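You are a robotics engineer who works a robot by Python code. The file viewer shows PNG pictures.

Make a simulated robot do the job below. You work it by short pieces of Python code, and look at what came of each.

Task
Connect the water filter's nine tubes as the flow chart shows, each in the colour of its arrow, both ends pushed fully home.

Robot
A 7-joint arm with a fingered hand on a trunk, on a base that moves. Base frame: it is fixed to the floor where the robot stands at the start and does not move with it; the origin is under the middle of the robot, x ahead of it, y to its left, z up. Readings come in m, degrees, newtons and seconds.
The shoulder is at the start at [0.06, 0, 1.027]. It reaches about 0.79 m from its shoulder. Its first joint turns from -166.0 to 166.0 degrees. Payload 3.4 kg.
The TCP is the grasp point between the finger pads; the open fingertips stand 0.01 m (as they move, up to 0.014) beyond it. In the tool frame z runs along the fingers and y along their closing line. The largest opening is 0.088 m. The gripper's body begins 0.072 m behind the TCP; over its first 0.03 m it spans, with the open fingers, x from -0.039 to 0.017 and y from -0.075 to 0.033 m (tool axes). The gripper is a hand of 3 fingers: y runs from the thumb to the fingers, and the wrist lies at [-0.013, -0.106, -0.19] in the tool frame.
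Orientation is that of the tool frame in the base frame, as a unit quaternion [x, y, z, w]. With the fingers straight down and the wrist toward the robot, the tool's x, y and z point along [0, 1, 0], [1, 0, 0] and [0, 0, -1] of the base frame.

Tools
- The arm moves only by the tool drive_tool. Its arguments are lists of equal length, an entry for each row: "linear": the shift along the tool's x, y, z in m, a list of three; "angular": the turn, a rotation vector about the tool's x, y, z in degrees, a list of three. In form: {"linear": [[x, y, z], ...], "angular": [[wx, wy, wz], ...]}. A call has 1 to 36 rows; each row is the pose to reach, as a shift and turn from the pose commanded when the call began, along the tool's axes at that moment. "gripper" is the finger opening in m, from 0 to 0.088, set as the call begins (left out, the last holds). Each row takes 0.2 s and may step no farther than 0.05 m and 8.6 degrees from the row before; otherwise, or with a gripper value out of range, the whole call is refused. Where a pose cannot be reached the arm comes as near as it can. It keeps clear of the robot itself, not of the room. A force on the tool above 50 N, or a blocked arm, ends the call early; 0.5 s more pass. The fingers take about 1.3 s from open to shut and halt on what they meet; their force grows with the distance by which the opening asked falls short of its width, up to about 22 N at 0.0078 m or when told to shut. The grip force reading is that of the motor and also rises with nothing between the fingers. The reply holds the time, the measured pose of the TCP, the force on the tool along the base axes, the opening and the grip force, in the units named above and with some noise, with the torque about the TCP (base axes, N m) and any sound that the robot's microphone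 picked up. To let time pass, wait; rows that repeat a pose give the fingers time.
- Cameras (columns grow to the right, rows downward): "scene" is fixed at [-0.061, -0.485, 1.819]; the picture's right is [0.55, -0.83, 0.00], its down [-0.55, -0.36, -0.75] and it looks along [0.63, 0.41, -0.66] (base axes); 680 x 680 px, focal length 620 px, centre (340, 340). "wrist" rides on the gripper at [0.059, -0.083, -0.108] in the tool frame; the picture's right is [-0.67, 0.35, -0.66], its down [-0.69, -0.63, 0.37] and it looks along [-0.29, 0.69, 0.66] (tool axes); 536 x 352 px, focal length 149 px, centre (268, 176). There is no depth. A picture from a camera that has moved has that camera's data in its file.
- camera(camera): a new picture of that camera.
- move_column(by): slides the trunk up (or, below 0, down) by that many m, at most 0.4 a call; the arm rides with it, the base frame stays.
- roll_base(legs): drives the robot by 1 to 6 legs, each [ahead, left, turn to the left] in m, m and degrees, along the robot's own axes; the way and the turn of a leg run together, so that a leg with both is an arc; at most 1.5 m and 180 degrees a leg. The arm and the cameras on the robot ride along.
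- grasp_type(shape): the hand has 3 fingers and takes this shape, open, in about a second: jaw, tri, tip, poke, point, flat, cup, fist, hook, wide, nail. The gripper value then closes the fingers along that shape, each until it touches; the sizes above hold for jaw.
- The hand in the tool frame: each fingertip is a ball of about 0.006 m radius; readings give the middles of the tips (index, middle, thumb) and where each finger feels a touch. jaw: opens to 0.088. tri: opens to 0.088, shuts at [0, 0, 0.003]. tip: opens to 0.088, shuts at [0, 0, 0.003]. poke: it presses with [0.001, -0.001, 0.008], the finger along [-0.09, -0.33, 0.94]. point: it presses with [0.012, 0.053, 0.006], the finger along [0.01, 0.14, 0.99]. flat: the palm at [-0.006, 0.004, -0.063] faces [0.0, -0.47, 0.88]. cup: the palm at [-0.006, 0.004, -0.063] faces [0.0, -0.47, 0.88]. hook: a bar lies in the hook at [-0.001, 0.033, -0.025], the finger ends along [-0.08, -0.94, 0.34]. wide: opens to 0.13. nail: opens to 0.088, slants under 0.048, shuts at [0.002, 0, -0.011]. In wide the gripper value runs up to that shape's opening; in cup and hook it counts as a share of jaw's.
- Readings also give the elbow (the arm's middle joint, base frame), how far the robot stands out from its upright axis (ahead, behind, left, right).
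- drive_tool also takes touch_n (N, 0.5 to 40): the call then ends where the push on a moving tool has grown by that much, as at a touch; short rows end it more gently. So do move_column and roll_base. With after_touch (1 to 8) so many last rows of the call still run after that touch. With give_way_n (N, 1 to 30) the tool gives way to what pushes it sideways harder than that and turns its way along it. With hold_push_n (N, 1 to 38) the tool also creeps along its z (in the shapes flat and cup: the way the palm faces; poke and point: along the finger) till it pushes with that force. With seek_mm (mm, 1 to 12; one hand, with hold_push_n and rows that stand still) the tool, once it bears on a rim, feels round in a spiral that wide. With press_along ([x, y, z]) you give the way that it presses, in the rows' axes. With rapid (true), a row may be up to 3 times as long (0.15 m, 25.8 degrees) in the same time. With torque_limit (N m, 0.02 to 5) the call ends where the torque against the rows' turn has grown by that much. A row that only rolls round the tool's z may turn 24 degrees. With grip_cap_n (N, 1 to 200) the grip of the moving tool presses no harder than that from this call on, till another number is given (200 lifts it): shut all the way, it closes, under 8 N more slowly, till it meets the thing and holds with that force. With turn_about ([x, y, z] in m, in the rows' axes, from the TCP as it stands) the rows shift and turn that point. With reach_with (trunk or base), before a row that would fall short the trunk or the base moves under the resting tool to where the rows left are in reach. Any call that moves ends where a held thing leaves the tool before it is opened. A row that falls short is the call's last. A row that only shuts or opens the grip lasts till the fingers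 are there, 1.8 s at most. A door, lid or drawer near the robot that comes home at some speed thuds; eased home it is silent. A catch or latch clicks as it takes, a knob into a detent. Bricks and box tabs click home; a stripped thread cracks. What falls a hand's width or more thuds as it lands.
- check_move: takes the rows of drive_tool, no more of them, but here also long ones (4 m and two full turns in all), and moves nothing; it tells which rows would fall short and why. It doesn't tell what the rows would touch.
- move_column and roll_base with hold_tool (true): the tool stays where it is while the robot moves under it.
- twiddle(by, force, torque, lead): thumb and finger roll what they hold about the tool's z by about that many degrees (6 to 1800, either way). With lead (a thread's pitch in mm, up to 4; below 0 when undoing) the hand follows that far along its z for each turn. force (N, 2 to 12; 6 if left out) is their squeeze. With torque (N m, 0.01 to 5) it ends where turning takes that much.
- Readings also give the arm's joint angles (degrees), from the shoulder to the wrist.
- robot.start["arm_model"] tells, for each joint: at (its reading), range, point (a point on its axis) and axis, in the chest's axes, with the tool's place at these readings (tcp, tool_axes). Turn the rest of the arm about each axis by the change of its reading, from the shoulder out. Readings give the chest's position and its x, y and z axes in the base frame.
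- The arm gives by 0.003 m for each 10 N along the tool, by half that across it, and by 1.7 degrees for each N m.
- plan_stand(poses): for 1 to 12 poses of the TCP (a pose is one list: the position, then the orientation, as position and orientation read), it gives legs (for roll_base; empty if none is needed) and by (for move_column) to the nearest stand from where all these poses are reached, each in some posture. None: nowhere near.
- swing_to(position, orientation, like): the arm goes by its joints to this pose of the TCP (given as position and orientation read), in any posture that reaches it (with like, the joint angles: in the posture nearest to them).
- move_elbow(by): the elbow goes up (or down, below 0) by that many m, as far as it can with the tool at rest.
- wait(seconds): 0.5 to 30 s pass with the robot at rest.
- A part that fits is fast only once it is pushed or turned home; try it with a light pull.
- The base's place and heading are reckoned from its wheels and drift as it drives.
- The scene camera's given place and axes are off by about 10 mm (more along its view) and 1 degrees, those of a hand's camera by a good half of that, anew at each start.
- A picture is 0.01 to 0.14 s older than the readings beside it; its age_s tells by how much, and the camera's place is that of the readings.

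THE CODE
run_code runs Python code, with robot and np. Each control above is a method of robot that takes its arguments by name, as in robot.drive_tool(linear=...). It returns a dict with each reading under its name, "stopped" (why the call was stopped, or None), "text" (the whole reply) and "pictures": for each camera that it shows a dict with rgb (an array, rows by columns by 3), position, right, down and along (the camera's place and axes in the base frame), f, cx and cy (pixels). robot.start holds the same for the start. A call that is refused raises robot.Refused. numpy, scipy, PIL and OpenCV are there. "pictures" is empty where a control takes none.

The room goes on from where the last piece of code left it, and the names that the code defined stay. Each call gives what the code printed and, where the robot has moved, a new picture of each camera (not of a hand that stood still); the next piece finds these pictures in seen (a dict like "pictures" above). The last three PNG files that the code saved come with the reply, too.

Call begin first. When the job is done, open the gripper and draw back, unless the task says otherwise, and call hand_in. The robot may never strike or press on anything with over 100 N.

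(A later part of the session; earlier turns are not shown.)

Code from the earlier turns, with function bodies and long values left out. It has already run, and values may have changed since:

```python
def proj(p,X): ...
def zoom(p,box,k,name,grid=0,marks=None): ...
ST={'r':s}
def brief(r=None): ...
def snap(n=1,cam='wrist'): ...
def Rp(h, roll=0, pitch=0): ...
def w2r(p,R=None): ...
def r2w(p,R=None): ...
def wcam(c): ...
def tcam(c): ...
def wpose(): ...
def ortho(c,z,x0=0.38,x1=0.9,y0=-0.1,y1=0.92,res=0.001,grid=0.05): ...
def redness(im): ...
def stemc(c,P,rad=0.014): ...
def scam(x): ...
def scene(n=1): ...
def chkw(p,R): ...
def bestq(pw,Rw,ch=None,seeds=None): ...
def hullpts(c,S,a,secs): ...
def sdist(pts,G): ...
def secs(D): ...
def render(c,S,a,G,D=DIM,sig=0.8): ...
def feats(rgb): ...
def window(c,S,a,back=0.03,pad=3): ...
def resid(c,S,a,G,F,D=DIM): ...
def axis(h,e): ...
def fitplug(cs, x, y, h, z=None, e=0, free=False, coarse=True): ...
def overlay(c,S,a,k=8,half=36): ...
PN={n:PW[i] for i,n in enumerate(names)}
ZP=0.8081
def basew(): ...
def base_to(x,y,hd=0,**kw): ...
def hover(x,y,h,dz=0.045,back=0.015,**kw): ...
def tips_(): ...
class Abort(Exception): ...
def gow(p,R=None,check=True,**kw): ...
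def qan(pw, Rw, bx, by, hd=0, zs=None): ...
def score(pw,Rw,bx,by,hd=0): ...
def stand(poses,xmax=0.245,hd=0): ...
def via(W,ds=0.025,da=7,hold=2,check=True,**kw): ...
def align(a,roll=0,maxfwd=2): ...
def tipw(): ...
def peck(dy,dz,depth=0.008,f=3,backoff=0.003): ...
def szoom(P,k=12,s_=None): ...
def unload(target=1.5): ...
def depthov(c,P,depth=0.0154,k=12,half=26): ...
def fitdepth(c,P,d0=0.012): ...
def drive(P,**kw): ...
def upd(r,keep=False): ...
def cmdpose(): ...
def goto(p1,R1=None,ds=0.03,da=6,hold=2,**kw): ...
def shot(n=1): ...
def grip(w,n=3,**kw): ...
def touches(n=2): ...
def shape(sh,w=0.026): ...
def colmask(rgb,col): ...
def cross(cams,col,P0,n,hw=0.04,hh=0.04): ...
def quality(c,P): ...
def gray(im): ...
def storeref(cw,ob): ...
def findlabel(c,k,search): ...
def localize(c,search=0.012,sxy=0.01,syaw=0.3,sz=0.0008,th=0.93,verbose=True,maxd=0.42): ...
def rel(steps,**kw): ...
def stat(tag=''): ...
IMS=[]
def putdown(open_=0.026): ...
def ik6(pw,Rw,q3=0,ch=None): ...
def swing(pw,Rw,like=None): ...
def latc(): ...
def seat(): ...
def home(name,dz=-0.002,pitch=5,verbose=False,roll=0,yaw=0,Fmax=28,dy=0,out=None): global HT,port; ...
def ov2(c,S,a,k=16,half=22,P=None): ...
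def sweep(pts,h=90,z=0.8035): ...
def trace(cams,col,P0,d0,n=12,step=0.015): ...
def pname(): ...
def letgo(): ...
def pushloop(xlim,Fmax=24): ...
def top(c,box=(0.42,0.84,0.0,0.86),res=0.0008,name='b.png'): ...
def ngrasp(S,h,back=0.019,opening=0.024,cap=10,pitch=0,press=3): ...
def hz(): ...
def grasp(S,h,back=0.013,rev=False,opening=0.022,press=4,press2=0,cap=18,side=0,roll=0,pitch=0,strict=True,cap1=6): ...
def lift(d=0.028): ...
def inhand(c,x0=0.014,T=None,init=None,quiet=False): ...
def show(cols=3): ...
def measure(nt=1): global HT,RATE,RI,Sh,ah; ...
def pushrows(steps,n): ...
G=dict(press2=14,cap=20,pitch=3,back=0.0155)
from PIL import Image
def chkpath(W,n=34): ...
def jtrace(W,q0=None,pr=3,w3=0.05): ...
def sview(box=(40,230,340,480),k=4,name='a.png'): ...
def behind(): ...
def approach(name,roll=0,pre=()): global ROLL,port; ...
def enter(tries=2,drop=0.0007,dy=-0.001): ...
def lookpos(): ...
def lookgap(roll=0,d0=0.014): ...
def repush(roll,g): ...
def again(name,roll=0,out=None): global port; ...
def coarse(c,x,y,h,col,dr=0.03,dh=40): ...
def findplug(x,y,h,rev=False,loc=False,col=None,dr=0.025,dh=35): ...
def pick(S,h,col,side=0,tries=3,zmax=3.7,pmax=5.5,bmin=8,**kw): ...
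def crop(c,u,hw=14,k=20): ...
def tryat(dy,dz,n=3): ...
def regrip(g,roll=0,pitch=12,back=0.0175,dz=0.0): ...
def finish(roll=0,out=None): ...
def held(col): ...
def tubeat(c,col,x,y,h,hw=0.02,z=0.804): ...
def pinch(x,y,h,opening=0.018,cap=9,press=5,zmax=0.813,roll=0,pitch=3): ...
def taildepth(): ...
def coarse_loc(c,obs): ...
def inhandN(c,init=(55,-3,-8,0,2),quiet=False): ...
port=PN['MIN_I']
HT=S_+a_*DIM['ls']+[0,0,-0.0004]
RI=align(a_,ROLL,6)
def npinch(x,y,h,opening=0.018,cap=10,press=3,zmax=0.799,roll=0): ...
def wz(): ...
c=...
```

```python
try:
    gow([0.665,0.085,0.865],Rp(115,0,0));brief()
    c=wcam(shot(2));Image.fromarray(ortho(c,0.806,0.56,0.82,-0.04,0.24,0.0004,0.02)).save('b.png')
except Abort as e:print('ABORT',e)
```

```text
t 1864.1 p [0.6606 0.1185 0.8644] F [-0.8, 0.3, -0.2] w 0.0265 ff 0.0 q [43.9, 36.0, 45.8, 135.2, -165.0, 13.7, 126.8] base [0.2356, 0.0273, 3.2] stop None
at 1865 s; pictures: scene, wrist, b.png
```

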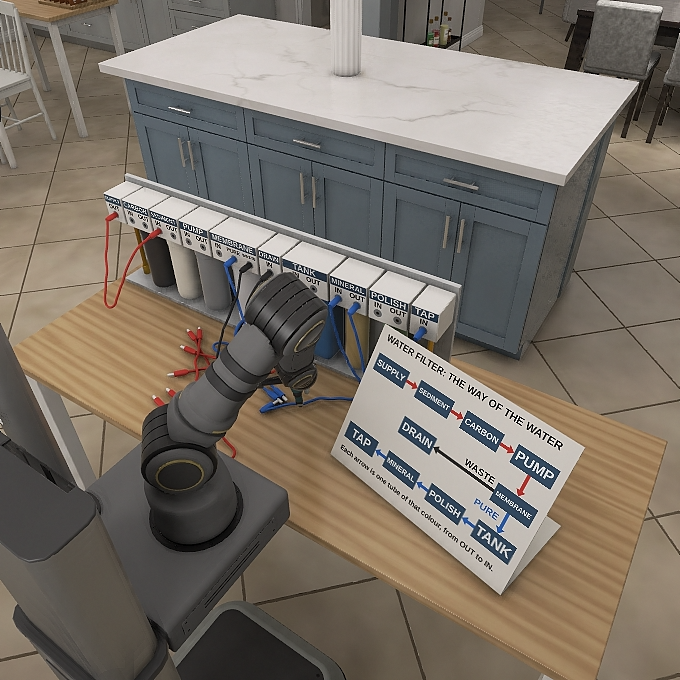

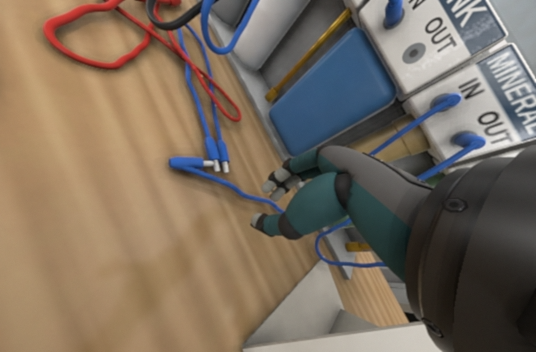

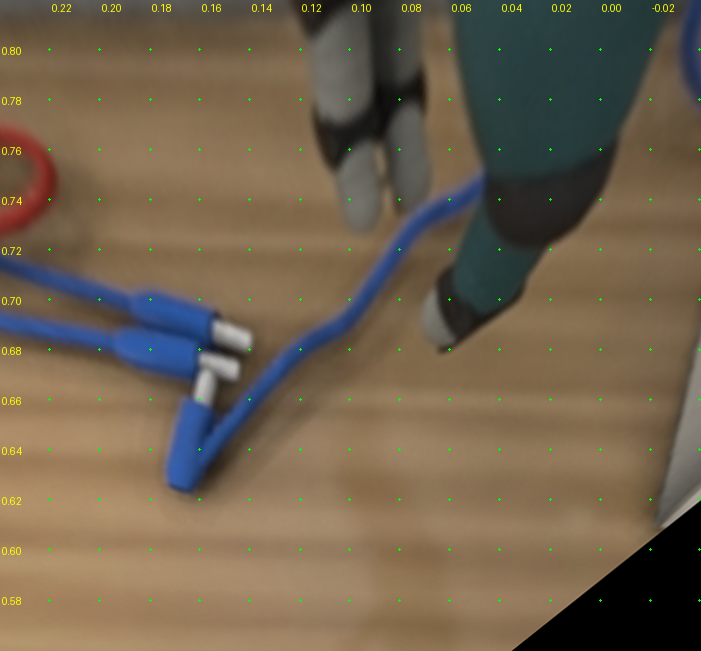

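```python
try:
    s=scene(2);P,q=cross([c,s],'b',[0.69,0.1,0.812],axis(135,0),0.015,0.015);print(P,q)
    shape('jaw',0.02)
    gow([0.67,0.09,0.91],Rp(115,15,0))
    swing(np.array([0.68,0.095,0.88]),Rp(135,8,3),like=[0,30,0,120,0,0,0]);brief()
    c2=wcam(shot(2));P,q=cross([c,s,c2],'b',P,axis(135,0),0.012,0.012);print(P,q)
    pinch(P[0],P[1],135,opening=0.02,press=3);lift(0.03);held('b')
    via([([0.655,0.07,0.885],Rp(140,5,0),0.012),([0.635,0.085,0.88],Rp(148,5,0),0.012)],hold=4);wz()
    via([([0.64,0.082,0.858],Rp(148,5,0),0.008),([0.672,0.062,0.815],Rp(148,0,3),0.008)]);wz()
except Abort as e:print('ABORT',e)
brief();show(4)
```

```text
[0.6858 0.0958 0.8195] 0.16286685642119667
t 1873.0 p [0.6714 0.1313 0.8811] F [-0.6, 0.2, -0.6] w 0.0193 ff 0.0 q [41.2, 38.3, 46.4, 120.8, -10.5, 14.0, -41.2] base [0.2356, 0.0272, 3.2] stop None
[0.6865 0.0965 0.8185] 0.2665527881289385
z 0.8094 [0.0028 0.0039 0.0036]
pressed 0.8107 [0.0028 0.003  0.0035] [None, [-0.0132, 0.0142, 0.0098], [0.0031, -0.0192, 0.0098]]
shut 0.0 8.9 [0.0043 0.0039 0.0026] [None, [-0.0124, 0.001, 0.0098], None]
held [1. 1. 1.]
t 1888.2 p [0.6668 0.0986 0.8139] F [-0.2, 0.0, -0.5] w 0.0 ff 9.0 q [56.7, 62.2, 50.3, 116.5, -23.6, 14.5, -62.6] base [0.2356, 0.0272, 3.2] stop None
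at 1888 s; pictures: scene, wrist, a.png
```

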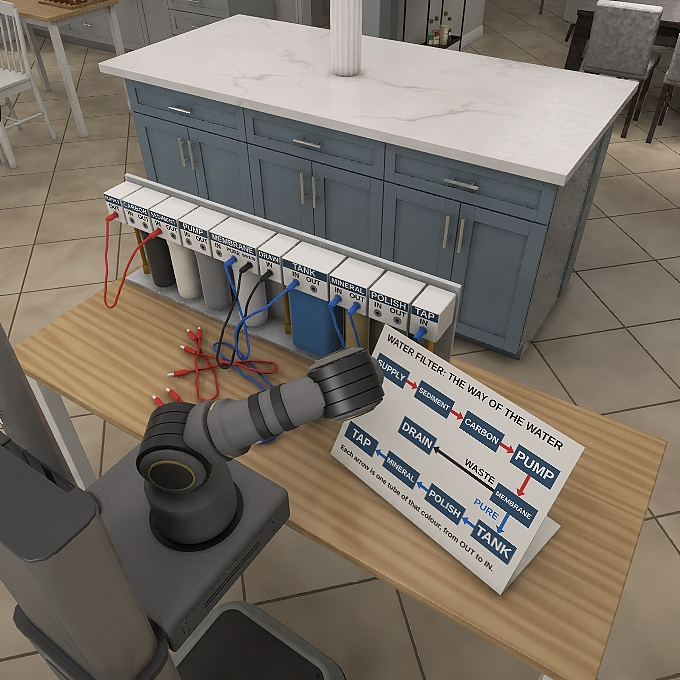

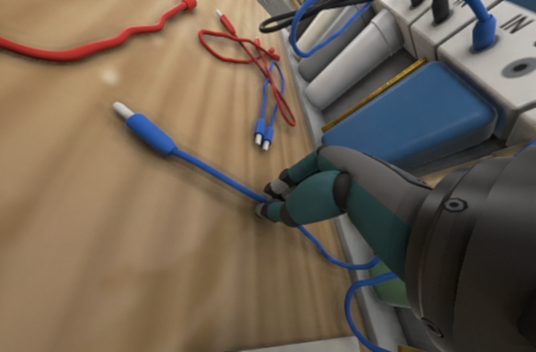

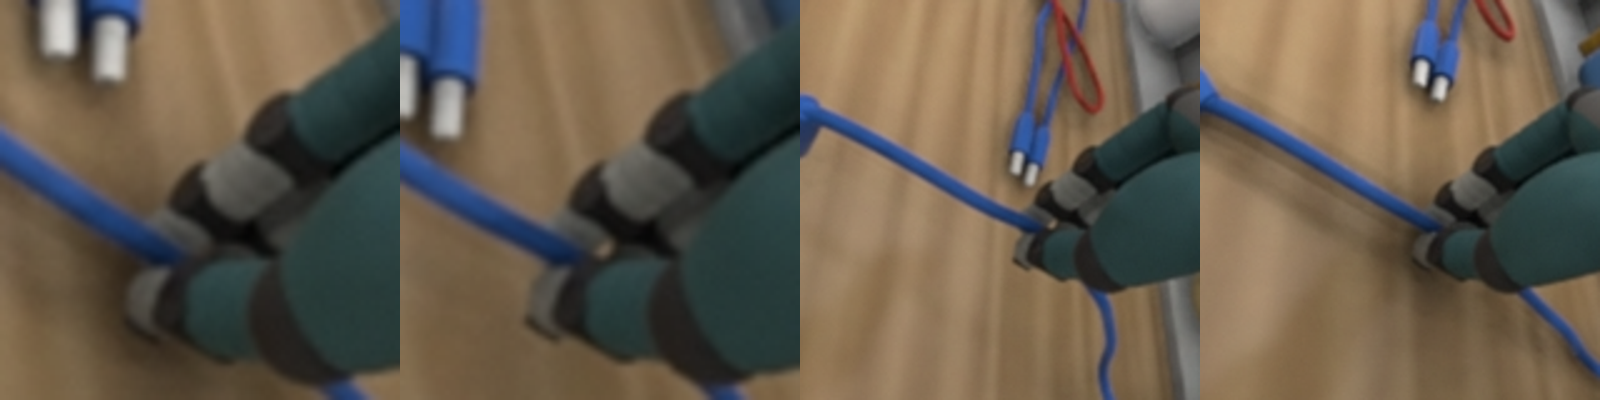

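```python
try:
    grip(0.012,3);grip(0.035,3)
    via([([0.672,0.062,0.87],Rp(148,0,3),0.012)]);shape('tri',0.025)
    c=wcam(shot(2));Image.fromarray(ortho(c,ZP,0.48,0.78,-0.04,0.24,0.0004,0.02)).save('b.png')
    print(coarse(c,0.575,0.115,148,'b',0.04,50))
except Abort as e:print('ABORT',e)
brief()
```

```text
(np.float64(1.4187926483154296), array([0.5768, 0.138 , 0.8081]), np.int64(178))
t 1896.6 p [0.667  0.099  0.8702] F [0.4, 0.3, -0.5] w 0.0259 ff 0.0 q [62.1, 54.2, 58.3, 120.1, -20.0, 20.0, -60.3] base [0.2356, 0.0272, 3.2] stop None
at 1897 s; pictures: scene, wrist, b.png
```

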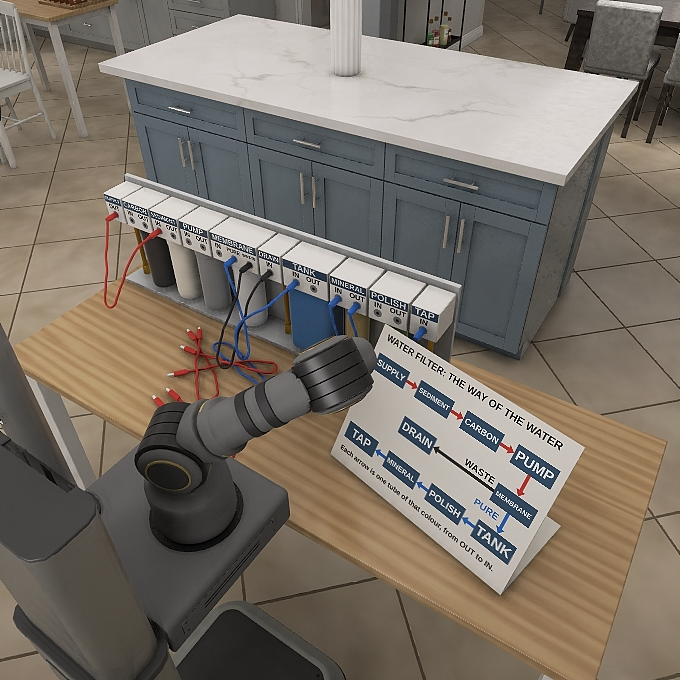

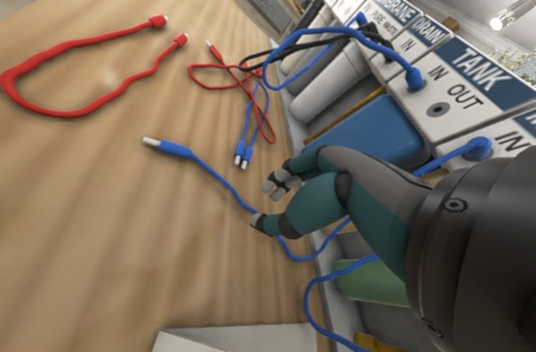

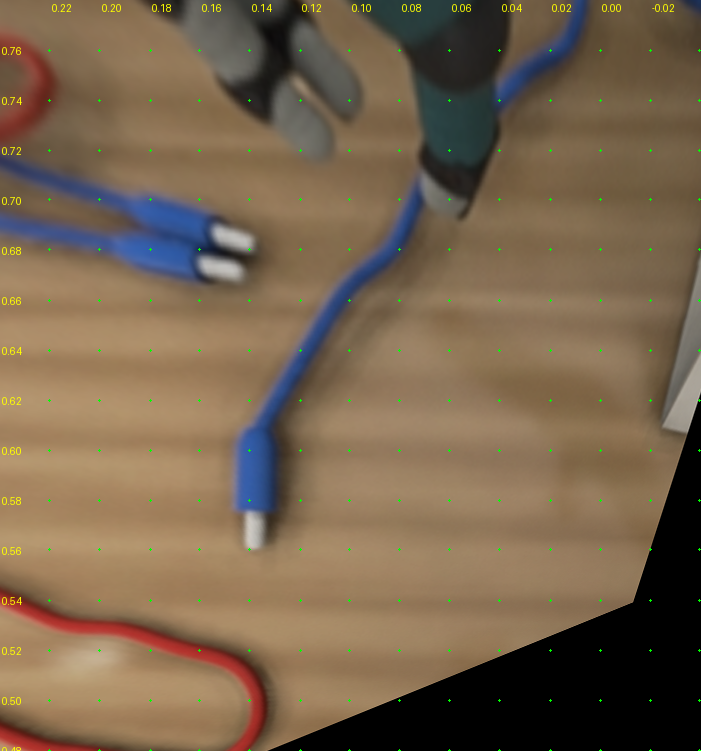

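```python
try:
    gow([0.63,0.12,0.92],Rp(165,10,3))
    P=np.array([0.612,0.138,0.87]);swing(P,Rp(179),like=ik6(P,Rp(179),10));brief()
    S,h=findplug(0.577,0.138,179,col='b',dr=0.01,dh=15,loc=True);brief()
    P=S-axis(h,0)*0.0155
    W=[(P,Rp(h,0,3)),(P+[0,0,0.03],Rp(h,0,3)),([0.62,0.12,0.89],Rp(125,25,10)),([0.66,0.07,0.96],Rp(60,22,10)),([0.725,0.0,1.028],Rp(0,0,10)),([0.787,0.0,1.022],Rp(0,0,0)),([0.81,-0.05,1.022],Rp(0,0,0))]
    jtrace(W,ST['r']['joint angles'],5)
except Abort as e:print('ABORT',e)
show()
```

```text
t 1903.8 p [0.6008 0.1692 0.8727] F [-0.1, -0.1, 0.0] w 0.0259 ff 0.0 q [7.3, 30.0, 10.6, 124.5, 55.6, 39.3, -136.7] base [0.2356, 0.0272, 3.2] stop None
localize: too few 0
coarse 1.41 [0.5801 0.1429 0.8081] 179
plug [0.5789 0.1426 0.8081] 177.0 1.01
t 1905.6 p [0.6015 0.1672 0.8497] F [-1.3, -0.1, -0.1] w 0.0259 ff 0.1 q [9.1, 35.1, 11.6, 123.3, 57.9, 37.2, -141.7] base [0.2356, 0.0272, 3.2] stop None
0 [0.606 0.138 0.835] 178 [   9.   38.   12.  124.   60.   35. -143.] 0.0
5 [0.597 0.14  0.842] 173 [   7.   35.   11.  126.   60.   34. -136.] 0.0
10 [0.607 0.131 0.864] 151 [  -3.   28.    3.  126.   55.   30. -104.] 0.0
15 [0.618 0.122 0.886] 129 [-18.  25. -10. 123.  41.  32. -65.] 0.0
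20 [0.631 0.106 0.91 ] 106 [-24.  20. -19. 124.  38.  30. -42.] 0.0
25 [0.646 0.088 0.935] 83 [-32.  15. -29. 127.  31.  27. -15.] 0.0
30 [0.66 0.07 0.96] 60 [-44.  11. -42. 127.  17.  27.  20.] 0.0
35 [0.683 0.045 0.984] 39 [-65.  14. -60. 125.  -7.  30.  65.] 0.0
40 [0.706 0.02  1.009] 17 [-73.  26. -69. 116.  -8.  41.  88.] 0.0
45 [ 0.74  -0.     1.026] 0 [-63.  40. -66.  99.  -2.  57.  97.] 0.0
50 [ 0.802 -0.033  1.022] 0 [-39.  52. -55.  72.   4.  69.  86.] 0.0
51 [ 0.81  -0.05   1.022] 0 [-36.  53. -55.  70.   4.  69.  84.] 0.0
at 1906 s; pictures: scene, wrist, a.png
```

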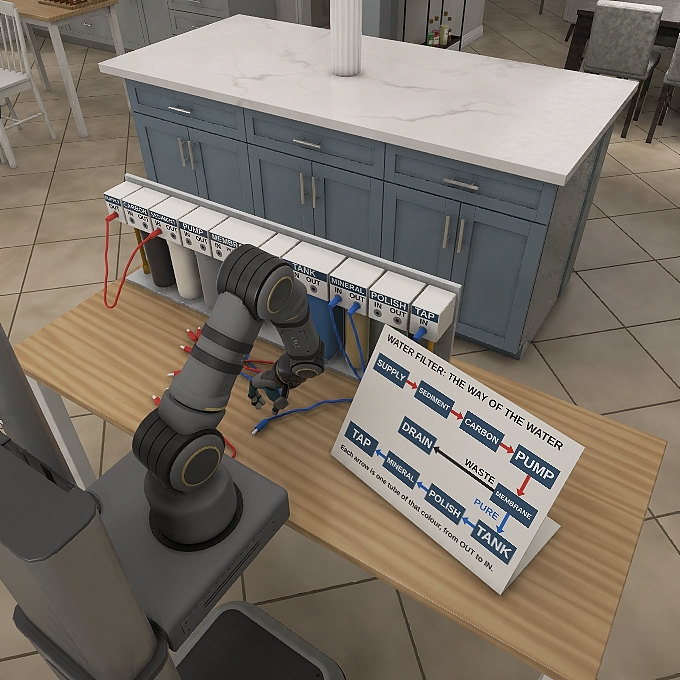

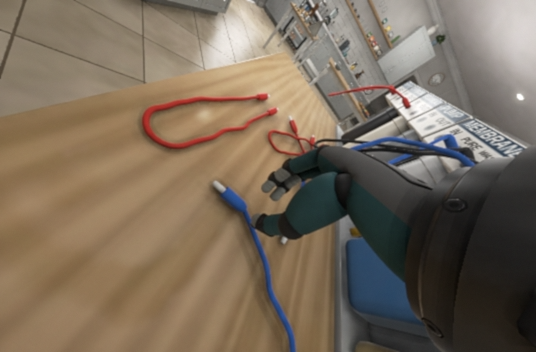

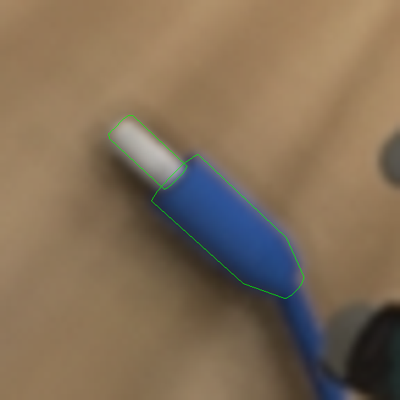

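```python
def enter(dy=-0.0015,dz=-0.0007,pat=((0,0),(-2.2,0),(2.2,0),(0,2),(0,-2),(-2.5,2),(2.5,-2),(-2.5,-2),(2.5,2))):
    if ST['ih'][2]>4.3 or abs(ST['ih'][4])>8:raise Abort('grip creeping')
    A=port+[0,dy,dz]-RI@HT
    if behind():via([([A[0]-0.007,-0.008,A[2]],RI,0.01),(A+[-0.007,0,0],RI,0.015)],check=False,hold=0)
    else:via([(A+[-0.012,0,0],RI,0.008)],check=False,hold=0)
    for a,b in pat:
        d=tryat(dy+a/1000,dz+b/1000)
        if ST['r']['width']<0.003:raise Abort('lost plug')
        if d[0]>4.5:return True
        rel([[-0.002,0,0],[-0.004,0,0]])
    raise Abort('hole not found')
try:
    pick(S,h,'b')
    via([([0.62,0.12,0.89],Rp(125,25,10))],hold=0,da=8)
    approach('POL_O',0,pre=[([0.66,0.07,0.96],Rp(60,22,10))])
    enter(dy=-0.002);finish(0)
except Abort as e:print('ABORT',e)
brief();show()
```

```text
dz 1.5 -> 1.0 Fz 12 shut 0.008 20.0 [[6.1, 8.9, 4.4], [-5.9, 7.5, 2.4], [1.0, -7.7, 4.5]]
t 1914.6 inhand: back 15.8 y 1.0 z 1.7 yaw -2.3 pitch 3.7 score 0.11 tip [31.1 -0.3  3.7]
loc ports [15, 16] labels [15, 16, 17] d [-0.6  0.3  0.4  0.2] rms 0.51 yaw 4.6
t 1922.3 inhand: back 15.7 y 0.7 z 2.4 yaw -1.8 pitch -0.8 score 0.05 tip [31.1 -0.3  2. ]
t 1923.9 inhand: back 15.6 y 0.7 z 2.3 yaw -1.6 pitch -0.9 score 0.11 tip [31.  -0.2  1.8]
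pre d [-6.6 -3.  -0.4] F [1.1, 0.3, -0.5] w 0.0068  
t 1928.5 try d [ 7.2 -2.3 -0.5] F [-0.4, 0.8, 0.0] w 0.007 stop 
-22:[-4, 0, 0] -20:[-9, 0, 0] -17:[-12, -1, 0]
regrip 0.0078 [2.7, 0.5, -0.1] [[7.9, 6.2, 1.7], [-7.8, 5.2, 1.1], [-0.1, -7.2, 0.6]]
-19:[-3, 2, 0] -19:[-9, 0, -1] -18:[-13, 0, 0] -16:[-17, 0, -1] -13:[-17, 0, 0] -11:[-19, 0, 0]
gap mm 4.0  (dy 0.3 dz -0.1)
regrip 0.0095 [0.6, 0.2, 0.1] [[7.3, 6.0, 3.0], [-7.8, 4.1, 2.0], [-0.2, -8.6, 2.1]]
-19:[-4, 0, 0] -20:[-11, -3, 0] -18:[-16, 0, 0] -15:[-14, -1, -1]snap -12:[-16, 1, -1]
gap mm 0.0  (dy -1.1 dz 0.0)
POL_O ('snap', 0.0)
t 1964.1 p [ 0.766  -0.0079  1.12  ] F [0.2, 0.2, 0.4] w 0.0257 ff 0.1 q [-59.4, 30.7, -70.9, 92.9, -7.8, 58.4, 92.7] base [0.2356, 0.0272, 3.2] stop None
at 1964 s; pictures: scene, wrist, a.png
```

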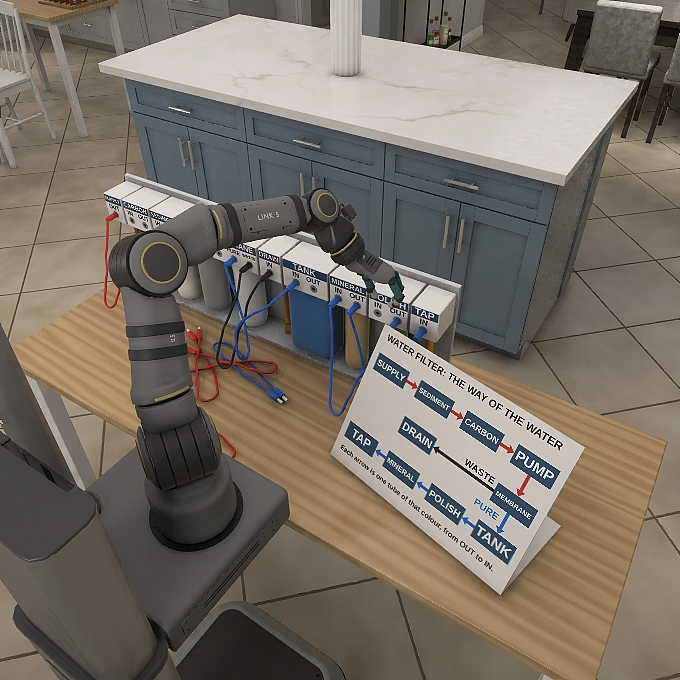

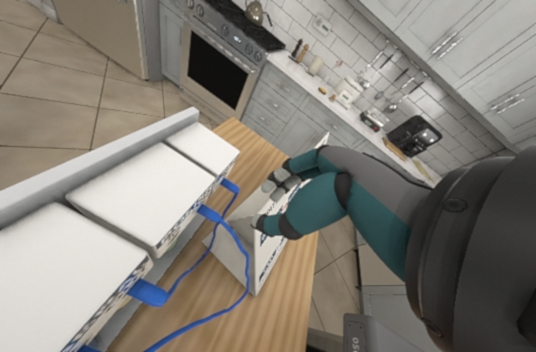

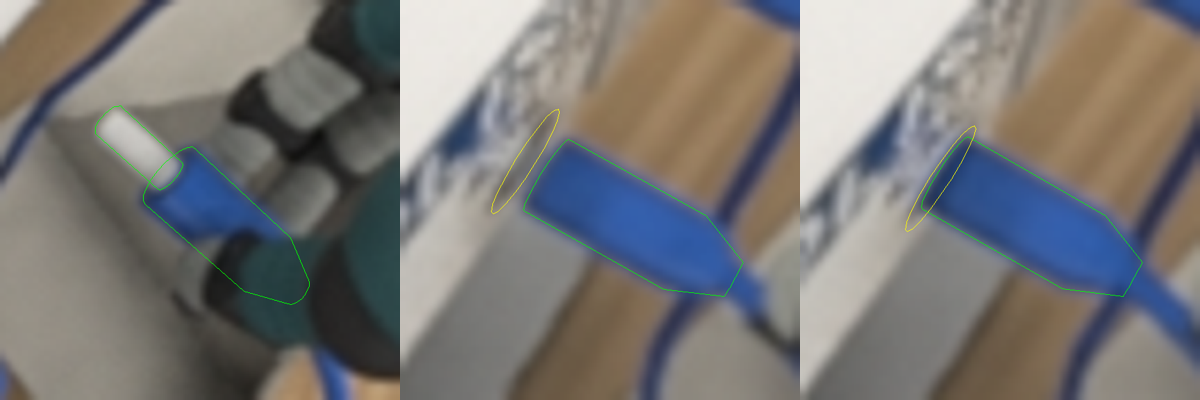

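```python
try:
    via([([0.66,0.05,1.13],Rp(10,10,10))])
    base_to(0.13,0.40)
    swing(np.array([0.60,0.42,0.98]),Rp(40,10,5));brief()
    c=shot(2);localize(c,search=0.02,sxy=0.02,syaw=0.8);print(basew())
    gow([0.56,0.36,0.89],Rp(75,5,0))
    S,h=findplug(0.566,0.384,80,col='r',dr=0.012,dh=15);brief()
    P=S-axis(h,0)*0.0155
    W=[(P,Rp(h,0,3)),(P+[0,0,0.03],Rp(h,0,3)),([0.55,0.33,1.0],Rp(70,15,20)),([0.56,0.36,1.22],Rp(40,15,30))]
    print(chkpath(W)[:150])
except Abort as e:print('ABORT',e)
show()
```

```text
base [ 0.132  0.398 -0.798] None
t 1972.6 p [0.5652 0.4475 0.9827] F [0.5, -1.0, -0.7] w 0.0257 ff 0.0 q [-13.5, 11.9, -3.5, 119.5, -35.5, 35.7, 87.2] base [0.1014, 0.3888, 3.8] stop None
loc ports [] labels [10, 11] d [ 3.8 -1.1 -1.  -0.1] rms 0.09 yaw 4.54
(np.float64(0.12862389196537427), np.float64(0.3986580648812034), np.float64(-0.7367038911750807))
coarse 1.10 [0.5614 0.3808 0.8081] 80
plug [0.5616 0.3816 0.8081] 78.7 0.88
t 1977.3 p [0.5366 0.3742 0.8492] F [1.2, 0.3, 0.7] w 0.0257 ff 0.0 q [36.2, 32.1, 27.0, 136.1, -158.3, 24.0, 148.7] base [0.1014, 0.3888, 3.8] stop None
every row is in reach
fingertips at the last pose, as now bent (base frame): [[0.552, 0.38, 1.216], [0.543, 0.371, 1.208], [0.519, 0.397, 1.221]]
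at 1977 s; pictures: scene, wrist, a.png
```

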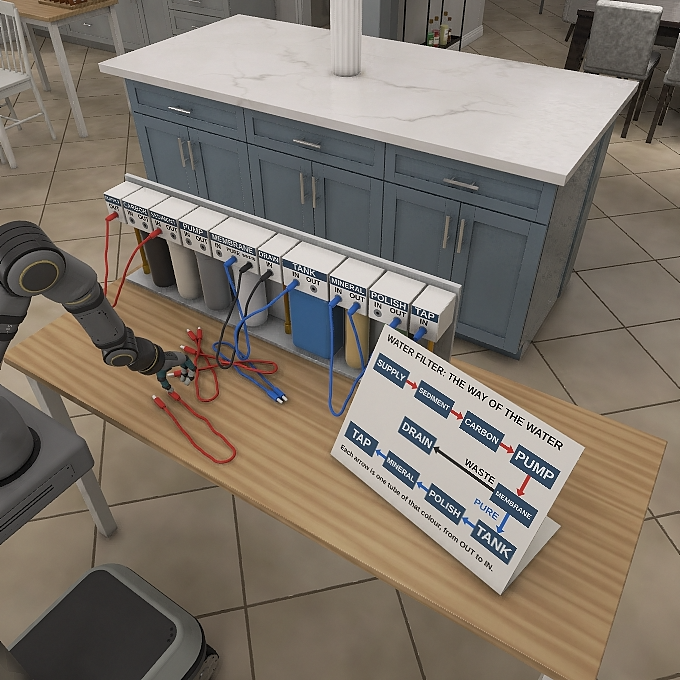

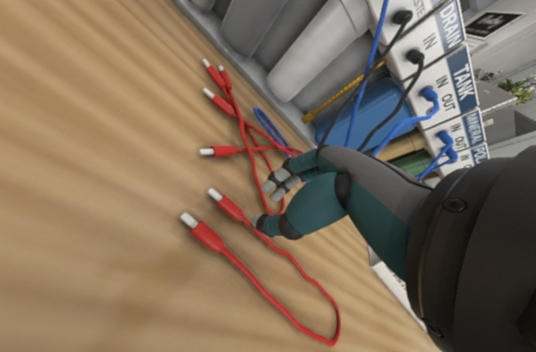

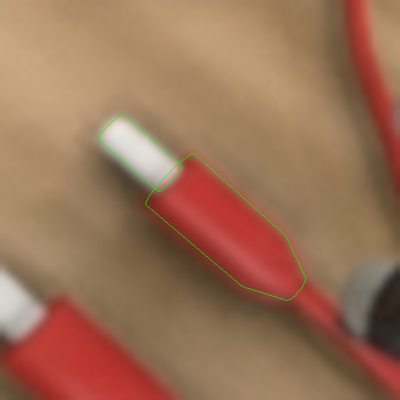

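```python
def ihcheck():
    S_,a_,im=inhand(snap(),T=touches(0),init=ST['ih']);return ST['ih']
try:
    pick(S,h,'r',side=0.001,zmax=3.2)
    via([([0.57,0.33,0.95],Rp(72,15,20)),([0.575,0.33,1.08],Rp(55,15,35)),([0.575,0.40,1.21],Rp(35,15,40))],hold=1);v=ihcheck()
except Abort as e:print('ABORT',e)
brief();show();sview((60,180,360,480),3,'b.png')
```

```text
dz 2.4 -> 0.9 Fz 11 shut 0.0077 19.7 [[7.9, 5.9, 5.0], [-7.7, 6.8, 3.9], [1.6, -8.7, 2.9]]
t 1986.4 inhand: back 15.6 y -2.1 z 1.8 yaw -3.7 pitch 1.4 score 0.05 tip [30.9 -4.1  2.5]
t 1991.4 inhand: back 14.3 y -1.3 z 2.4 yaw 0.5 pitch -0.8 score 0.08 tip [29.7 -1.   2. ]
t 1991.4 p [0.5454 0.4261 1.2126] F [0.2, 0.3, 0.0] w 0.0078 ff 20.3 q [112.0, 46.4, 132.9, 120.9, -53.8, 53.9, 97.1] base [0.1014, 0.3888, 3.8] stop None
at 1992 s; pictures: scene, wrist, b.png
```

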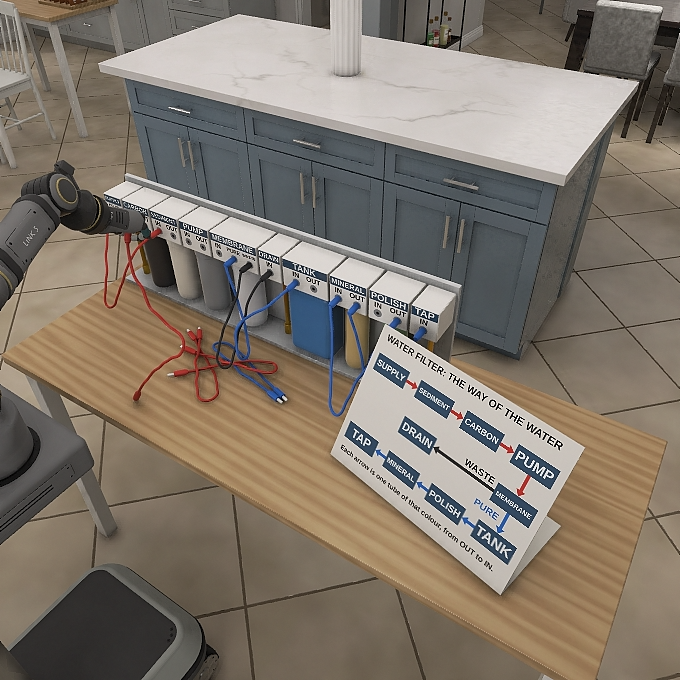

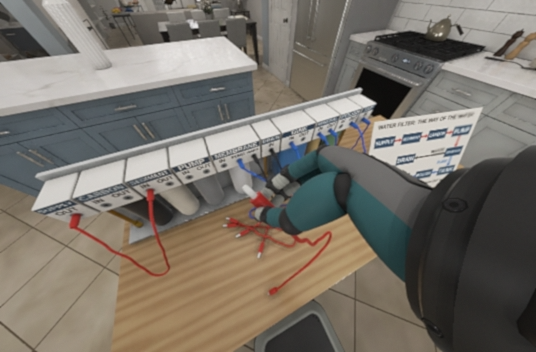

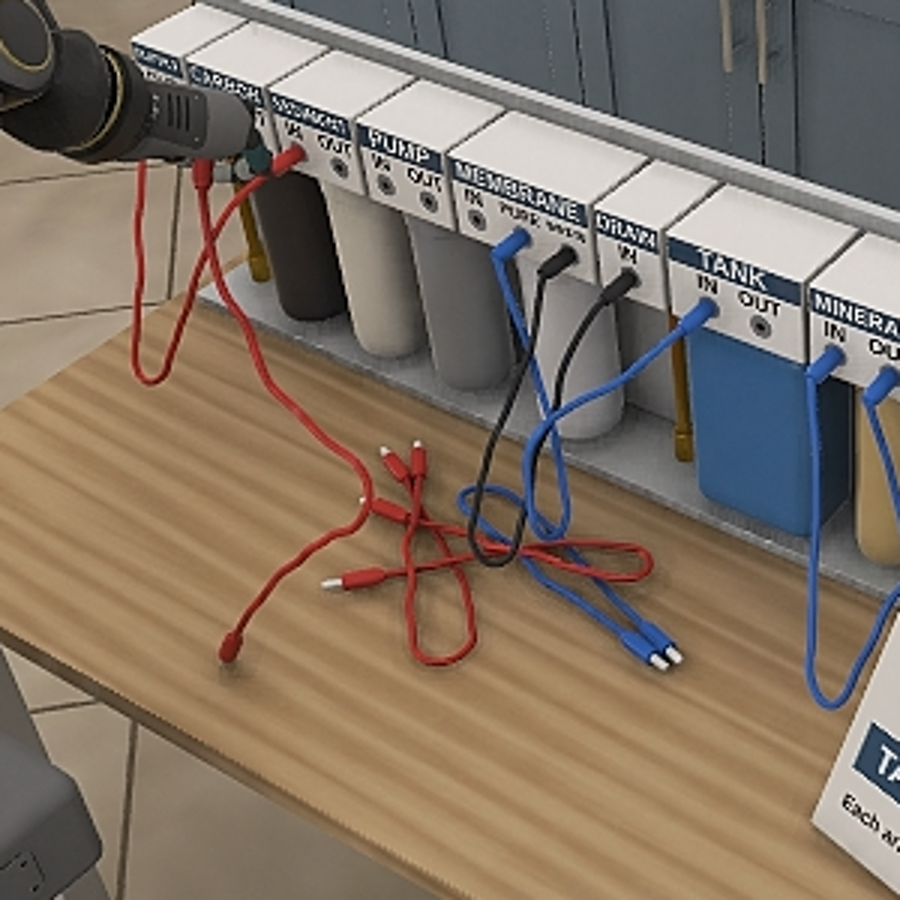

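```python
try:
    print(ST['r']['elbow'])
    via([([0.61,0.56,1.23],Rp(25,15,30))],hold=0)
    r=upd(robot.move_elbow(by=0.25));brief();print(ST['r']['elbow'])
    base_to(0.27,0.49,hold_tool=True);brief();v=ihcheck()
    W=[([0.64,0.68,1.225],Rp(20,15,30)),([0.655,0.655,1.185],Rp(15,15,25)),([0.70,0.58,1.08],Rp(5,10,15)),([0.725,0.57,1.028],Rp(0,10,10)),([0.81,0.57,1.022],Rp(0,10,0))]
    print(chkpath(W)[:200]);jtrace(W,ST['r']['joint angles'],6)
except Abort as e:print('ABORT',e)
```

```text
[0.1325, 0.2226, 1.3152]
t 1995.6 p [0.5678 0.5869 1.2304] F [0.4, -0.1, -0.1] w 0.0077 ff 19.8 q [90.2, 5.9, 123.7, 94.5, -33.5, 64.7, 110.6] base [0.1014, 0.3888, 3.8] stop None
[0.1911, 0.391, 1.3794]
base [ 0.243  0.479 -0.737] None
t 1999.3 p [0.5629 0.5877 1.2293] F [0.1, 0.3, -0.7] w 0.0078 ff 20.2 q [87.2, 48.8, 146.8, 120.4, -60.5, 91.9, 129.4] base [0.2092, 0.4778, 3.8] stop None
t 1999.3 inhand: back 13.5 y -1.7 z 2.7 yaw -2.2 pitch -8.2 score 0.13 tip [28.5 -2.8 -1.4]
every row is in reach
fingertips at the last pose, as now bent (base frame): [[0.774, 0.608, 1.019], [0.76, 0.606, 1.019], [0.765, 0.627, 1.024]]
0 [0.609 0.578 1.229] 24 [ 86.  45. 146. 119. -60.  91. 132.] 0.0
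6 [0.64  0.68  1.225] 20 [ 73.  18. 131. 103. -50.  83. 138.] 0.0
12 [0.674 0.623 1.14 ] 11 [ 74.   7. 113. 107. -39.  73. 133.] 0.0001
18 [0.717 0.573 1.045] 2 [103. -28. 117. 103.  -5.  61. 111.] 0.0
24 [0.81  0.57  1.022] 0 [137. -54. 133.  60.  10.  82.  96.] 0.0001
at 2000 s; pictures: scene, wrist
```

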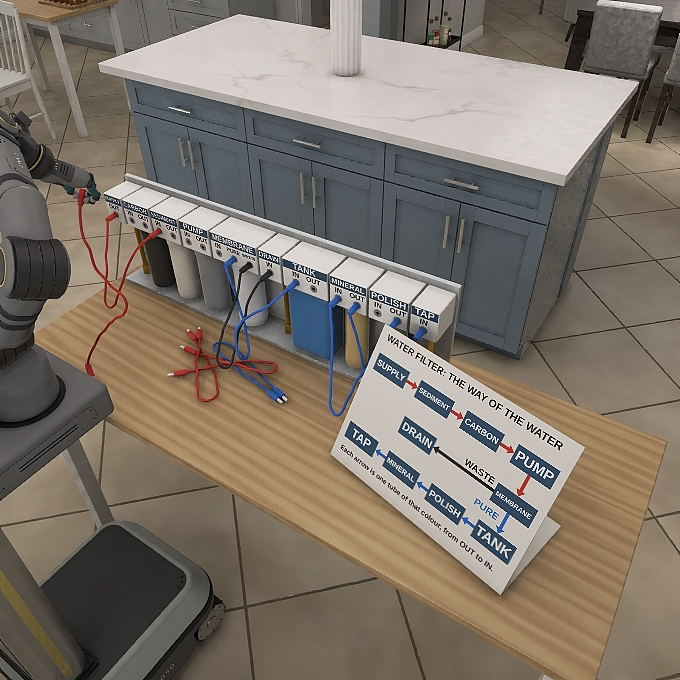

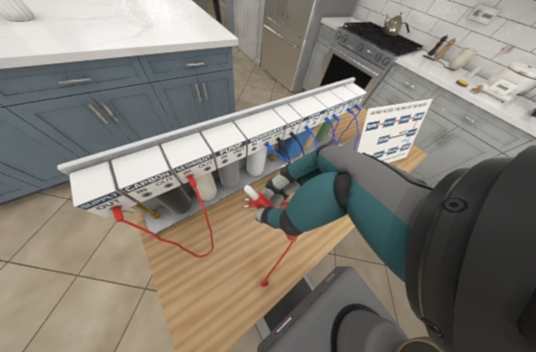

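```python
try:
    via([([0.645,0.66,1.225],Rp(20,15,35))],hold=2)
    via([([0.66,0.64,1.185],Rp(15,15,30),0.012)],hold=0)
    approach('SED_O',10,pre=[([0.70,0.58,1.08],Rp(5,10,18),0.02)])
    if abs(ST['ih'][4])>8 and ST['ih'][2]<4 and ST['ih'][4]<0:ST['ih'][4]=-7.9
    enter(dy=-0.001);finish(10)
except Abort as e:print('ABORT',e)
brief();show()
```

```text
localize: too few 1
ABORT no localization
t 2007.4 p [0.6821 0.6078 1.0299] F [-0.5, 1.1, -0.5] w 0.0076 ff 19.8 q [107.9, -32.4, 120.0, 99.6, -1.3, 61.5, 108.8] base [0.2092, 0.4777, 3.8] stop None
at 2008 s; pictures: scene, wrist
```

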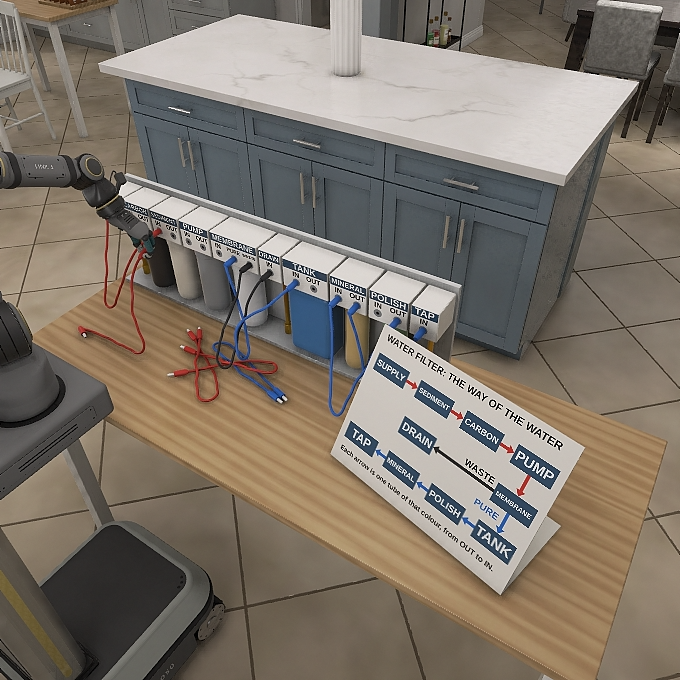

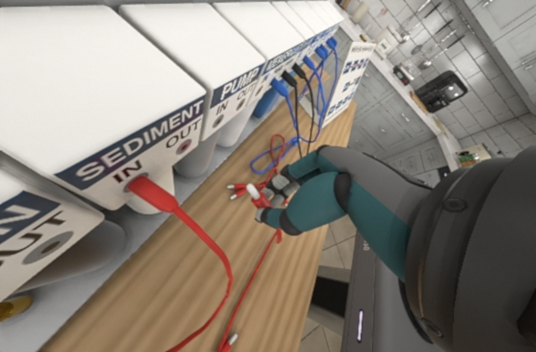

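```python
c=snap(2);obs={'SED_O':(184.5,146.5),'PUM_I':(218.5,121.5),'PUM_O':(241,105),'CAR_O':(47,250.5)}
for n,u_ in obs.items():print(n,proj(wcam(c),PN[n]).round(1),u_)
coarse_loc(c,obs);localize(c,syaw=0.8);print(wpose()[0],basew())
S_,a_,im=inhand(c,T=touches(0),init=ST['ih']);IMS.append(im);print(ST['r'].get('touch'));show()
```

```text
SED_O [182.2 140.9] (184.5, 146.5)
PUM_I [216.6 117. ] (218.5, 121.5)
PUM_O [239.3 101.2] (241, 105)
CAR_O [ 49.3 233.4] (47, 250.5)
[-6.2977  5.0204  0.274 ] [-1.5  2.  -0.9  1.2 -0.8  0.8  0.7 -1.3  0.1]
loc ports [4, 5, 6, 7] labels [3, 4, 5, 6] d [ 0.3 -1.3  0.4  0.2] rms 0.24 yaw 4.98
[0.7307 0.5676 1.0294] (np.float64(0.24825674585479837), np.float64(0.47902235736448534), np.float64(-1.1781550101988367))
t 2007.4 inhand: back 12.4 y -2.1 z 2.6 yaw 1.2 pitch -11.8 score 0.23 tip [27.2 -1.5 -3.1]
[[0.0045, 0.0052, 0.0035], [-0.0074, 0.0046, 0.0037], [-0.0016, -0.0094, 0.0018]]
at 2011 s; pictures: a.png
```

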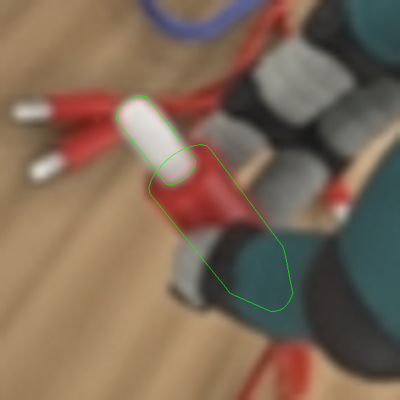

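```python
try:
    via([([0.715,0.57,0.95],Rp(25,15,5)),([0.70,0.58,0.85],Rp(45,5,0))],hold=0)
    gow([0.70,0.58,0.825],Rp(45,0,0));putdown()
    S,h=findplug(0.71,0.59,45,col='r');brief()
except Abort as e:print('ABORT',e)
show();sview((40,200,340,500),3,'b.png')
```

```text
coarse 1.22 [0.7116 0.5911 0.8081] 35
plug [0.7134 0.5918 0.8081] 37.4 1.38
t 2021.8 p [0.6378 0.6009 0.8482] F [0.1, -0.3, 0.4] w 0.0258 ff 0.0 q [102.5, -52.3, 128.5, 121.7, 5.5, 15.6, 79.7] base [0.2092, 0.4777, 3.8] stop None
at 2022 s; pictures: scene, wrist, a.png, b.png
```

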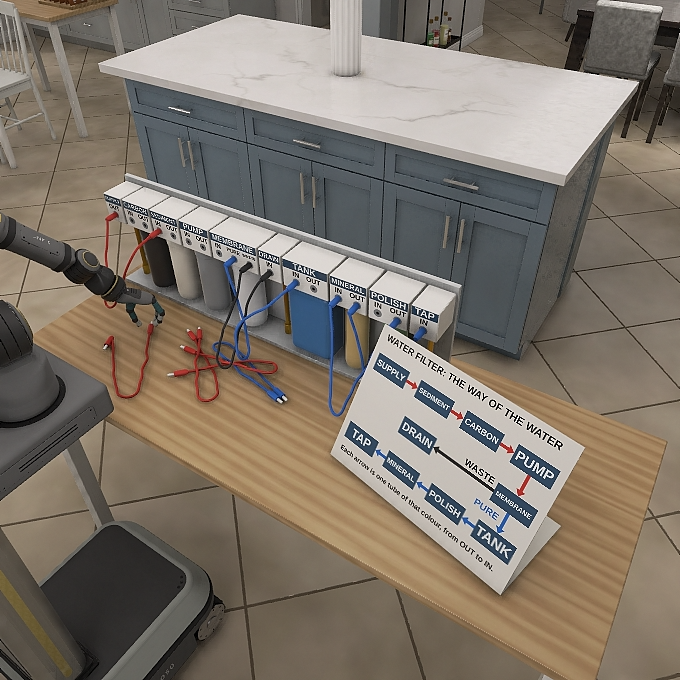

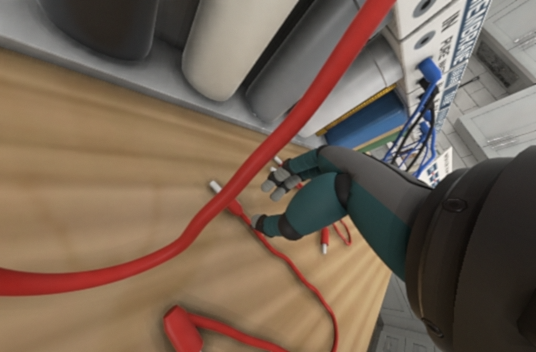

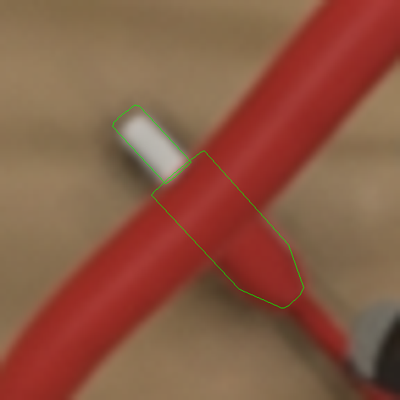

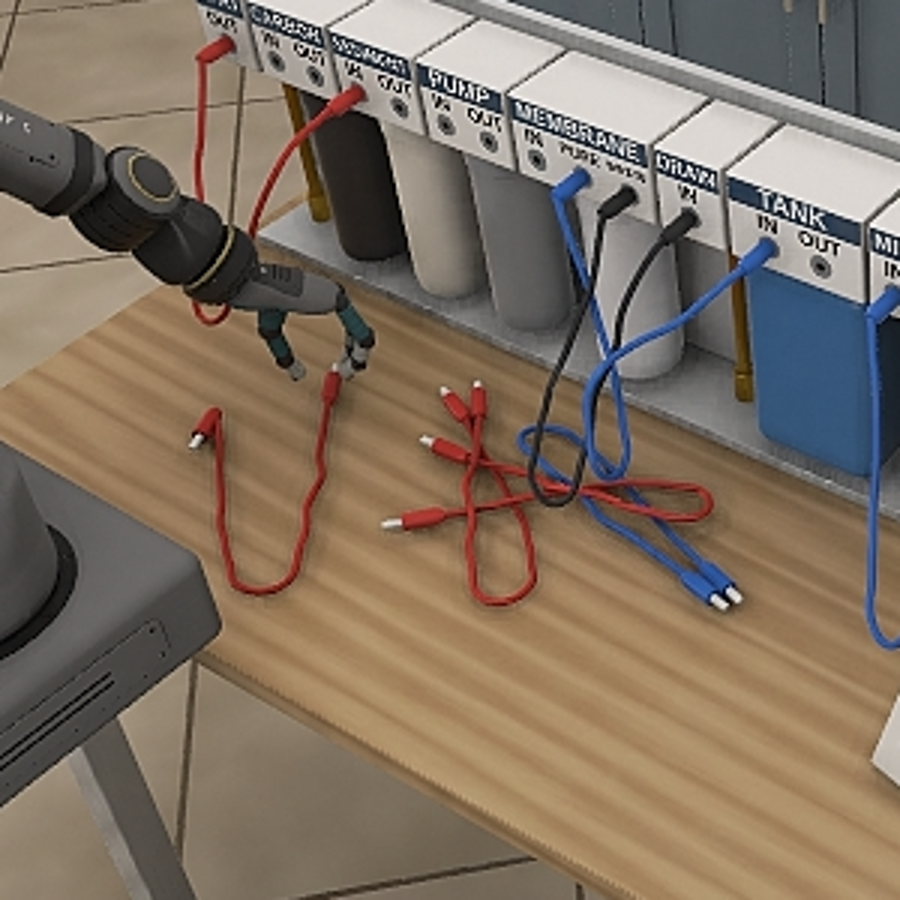

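```python
try:
    gow(S-axis(h,0)*0.06+[0.004,-0.006,0.04],Rp(h))
    c=wcam(shot(2));S,h,e,rm=fitplug([c],S[0],S[1],h);print(S,h,rm);IMS.append(overlay(c,S,axis(h,e)))
except Abort as e:print('ABORT',e)
show()
```

```text
[0.7114 0.5911 0.8081] 38.07348943379778 1.5962948325381325
at 2023 s; pictures: scene, wrist, a.png
```

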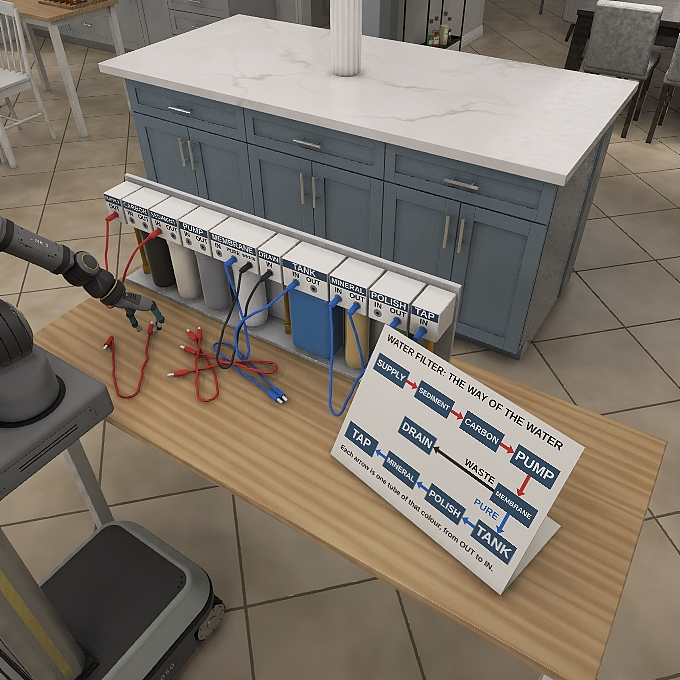

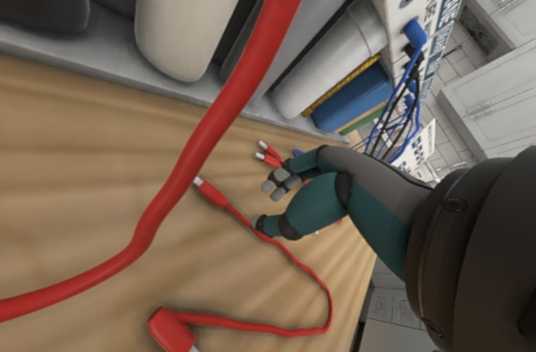

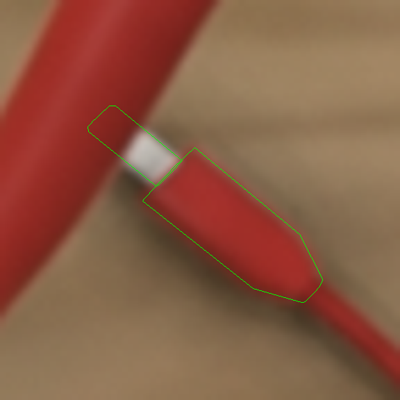

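```python
try:
    grasp(S,h,**G);lift()
    via([([0.665,0.55,0.87],Rp(25,10,8))],hold=0);ST['ih']=np.array([15.5,0,2.5,0,0]);v=ihcheck()
    if v[2]>3.7 or abs(v[4])>6:raise Abort('shallow')
    approach('SED_O',10,pre=[([0.675,0.555,0.98],Rp(10,10,10))])
    enter(dy=-0.001);finish(10)
except Abort as e:print('ABORT',e)
brief();show()
```

```text
dz 2.8 -> 1.0 Fz 14 shut 0.0099 19.6 [[5.4, 8.9, 4.1], [-9.3, 6.8, 4.6], [0.2, -8.4, 4.2]]
t 2033.1 inhand: back 14.8 y 0.4 z 2.0 yaw 0.4 pitch 3.3 score 0.05 tip [30.2  0.6  3.7]
loc ports [4, 5, 6, 7] labels [3, 4, 5, 6] d [ 0.1 -0.4 -0.3  0.1] rms 0.18 yaw 5.04
t 2035.4 inhand: back 14.9 y -0.3 z 1.6 yaw -0.8 pitch 2.1 score 0.22 tip [30.3 -0.7  2.7]
t 2037.3 inhand: back 15.5 y 0.2 z 2.2 yaw -0.3 pitch 0.7 score 0.21 tip [30.9 -0.   2.6]
pre d [-6.  -0.4 -1.1] F [-0.4, 0.7, -0.8] w 0.0073  
t 2041.0 try d [ 0.5 -2.9 -1.3] F [-2.9, -0.1, -0.6] w 0.0073 stop 
pre d [-7.2 -3.8  0.2] F [-0.3, -0.3, -0.4] w 0.0073  
t 2044.2 try d [-0.1 -1.  -1.7] F [-2.8, -0.8, -0.7] w 0.0079 stop 
pre d [-5.6 -0.1 -0.4] F [0.4, -0.2, -0.3] w 0.008  
t 2047.7 try d [-0.3 -0.1  0.2] F [-3.2, -0.8, -2.6] w 0.008 stop 
pre d [-6.8 -1.5 -0.4] F [-0.1, -0.2, -0.6] w 0.0075  
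t 2051.4 try d [ 1.1 -0.4  0.5] F [-1.5, -0.2, -1.4] w 0.0076 stop 
pre d [-5.  -2.6 -2.5] F [0.6, -0.1, 0.3] w 0.0079  
t 2055.7 try d [ 4.   0.7 -3. ] F [-2.8, 0.4, -0.5] w 0.0079 stop 
  on d [ 3.7  0.9 -2.8] F [-5.7, -1.1, -1.8] w 0.0074  
  on d [ 3.9  2.5 -3.2] F [-7.0, 0.8, -0.2] w 0.0084  
  on d [ 2.9  0.8 -3.5] F [-7.4, 0.7, -1.3] w 0.0083  
pre d [-4.3 -4.3  1.7] F [0.8, 0.5, 0.2] w 0.0074  
t 2063.1 try d [ 8.9 -4.   1. ] F [-2.1, -0.5, -0.2] w 0.0067  
-19:[-4, 0, -1] -16:[-4, 0, 0]
regrip 0.0 [-0.1, -0.2, -0.2] [[0, 0, 0], [0, 0, 0], [0, 0, 0]]
ABORT no plug
t 2072.5 p [0.7536 0.6134 1.0226] F [0.2, -0.5, -0.1] w 0.0247 ff 0.0 q [116.5, -52.3, 112.6, 82.2, 20.4, 64.4, 94.6] base [0.2092, 0.4777, 3.8] stop None
at 2073 s; pictures: scene, wrist, a.png
```

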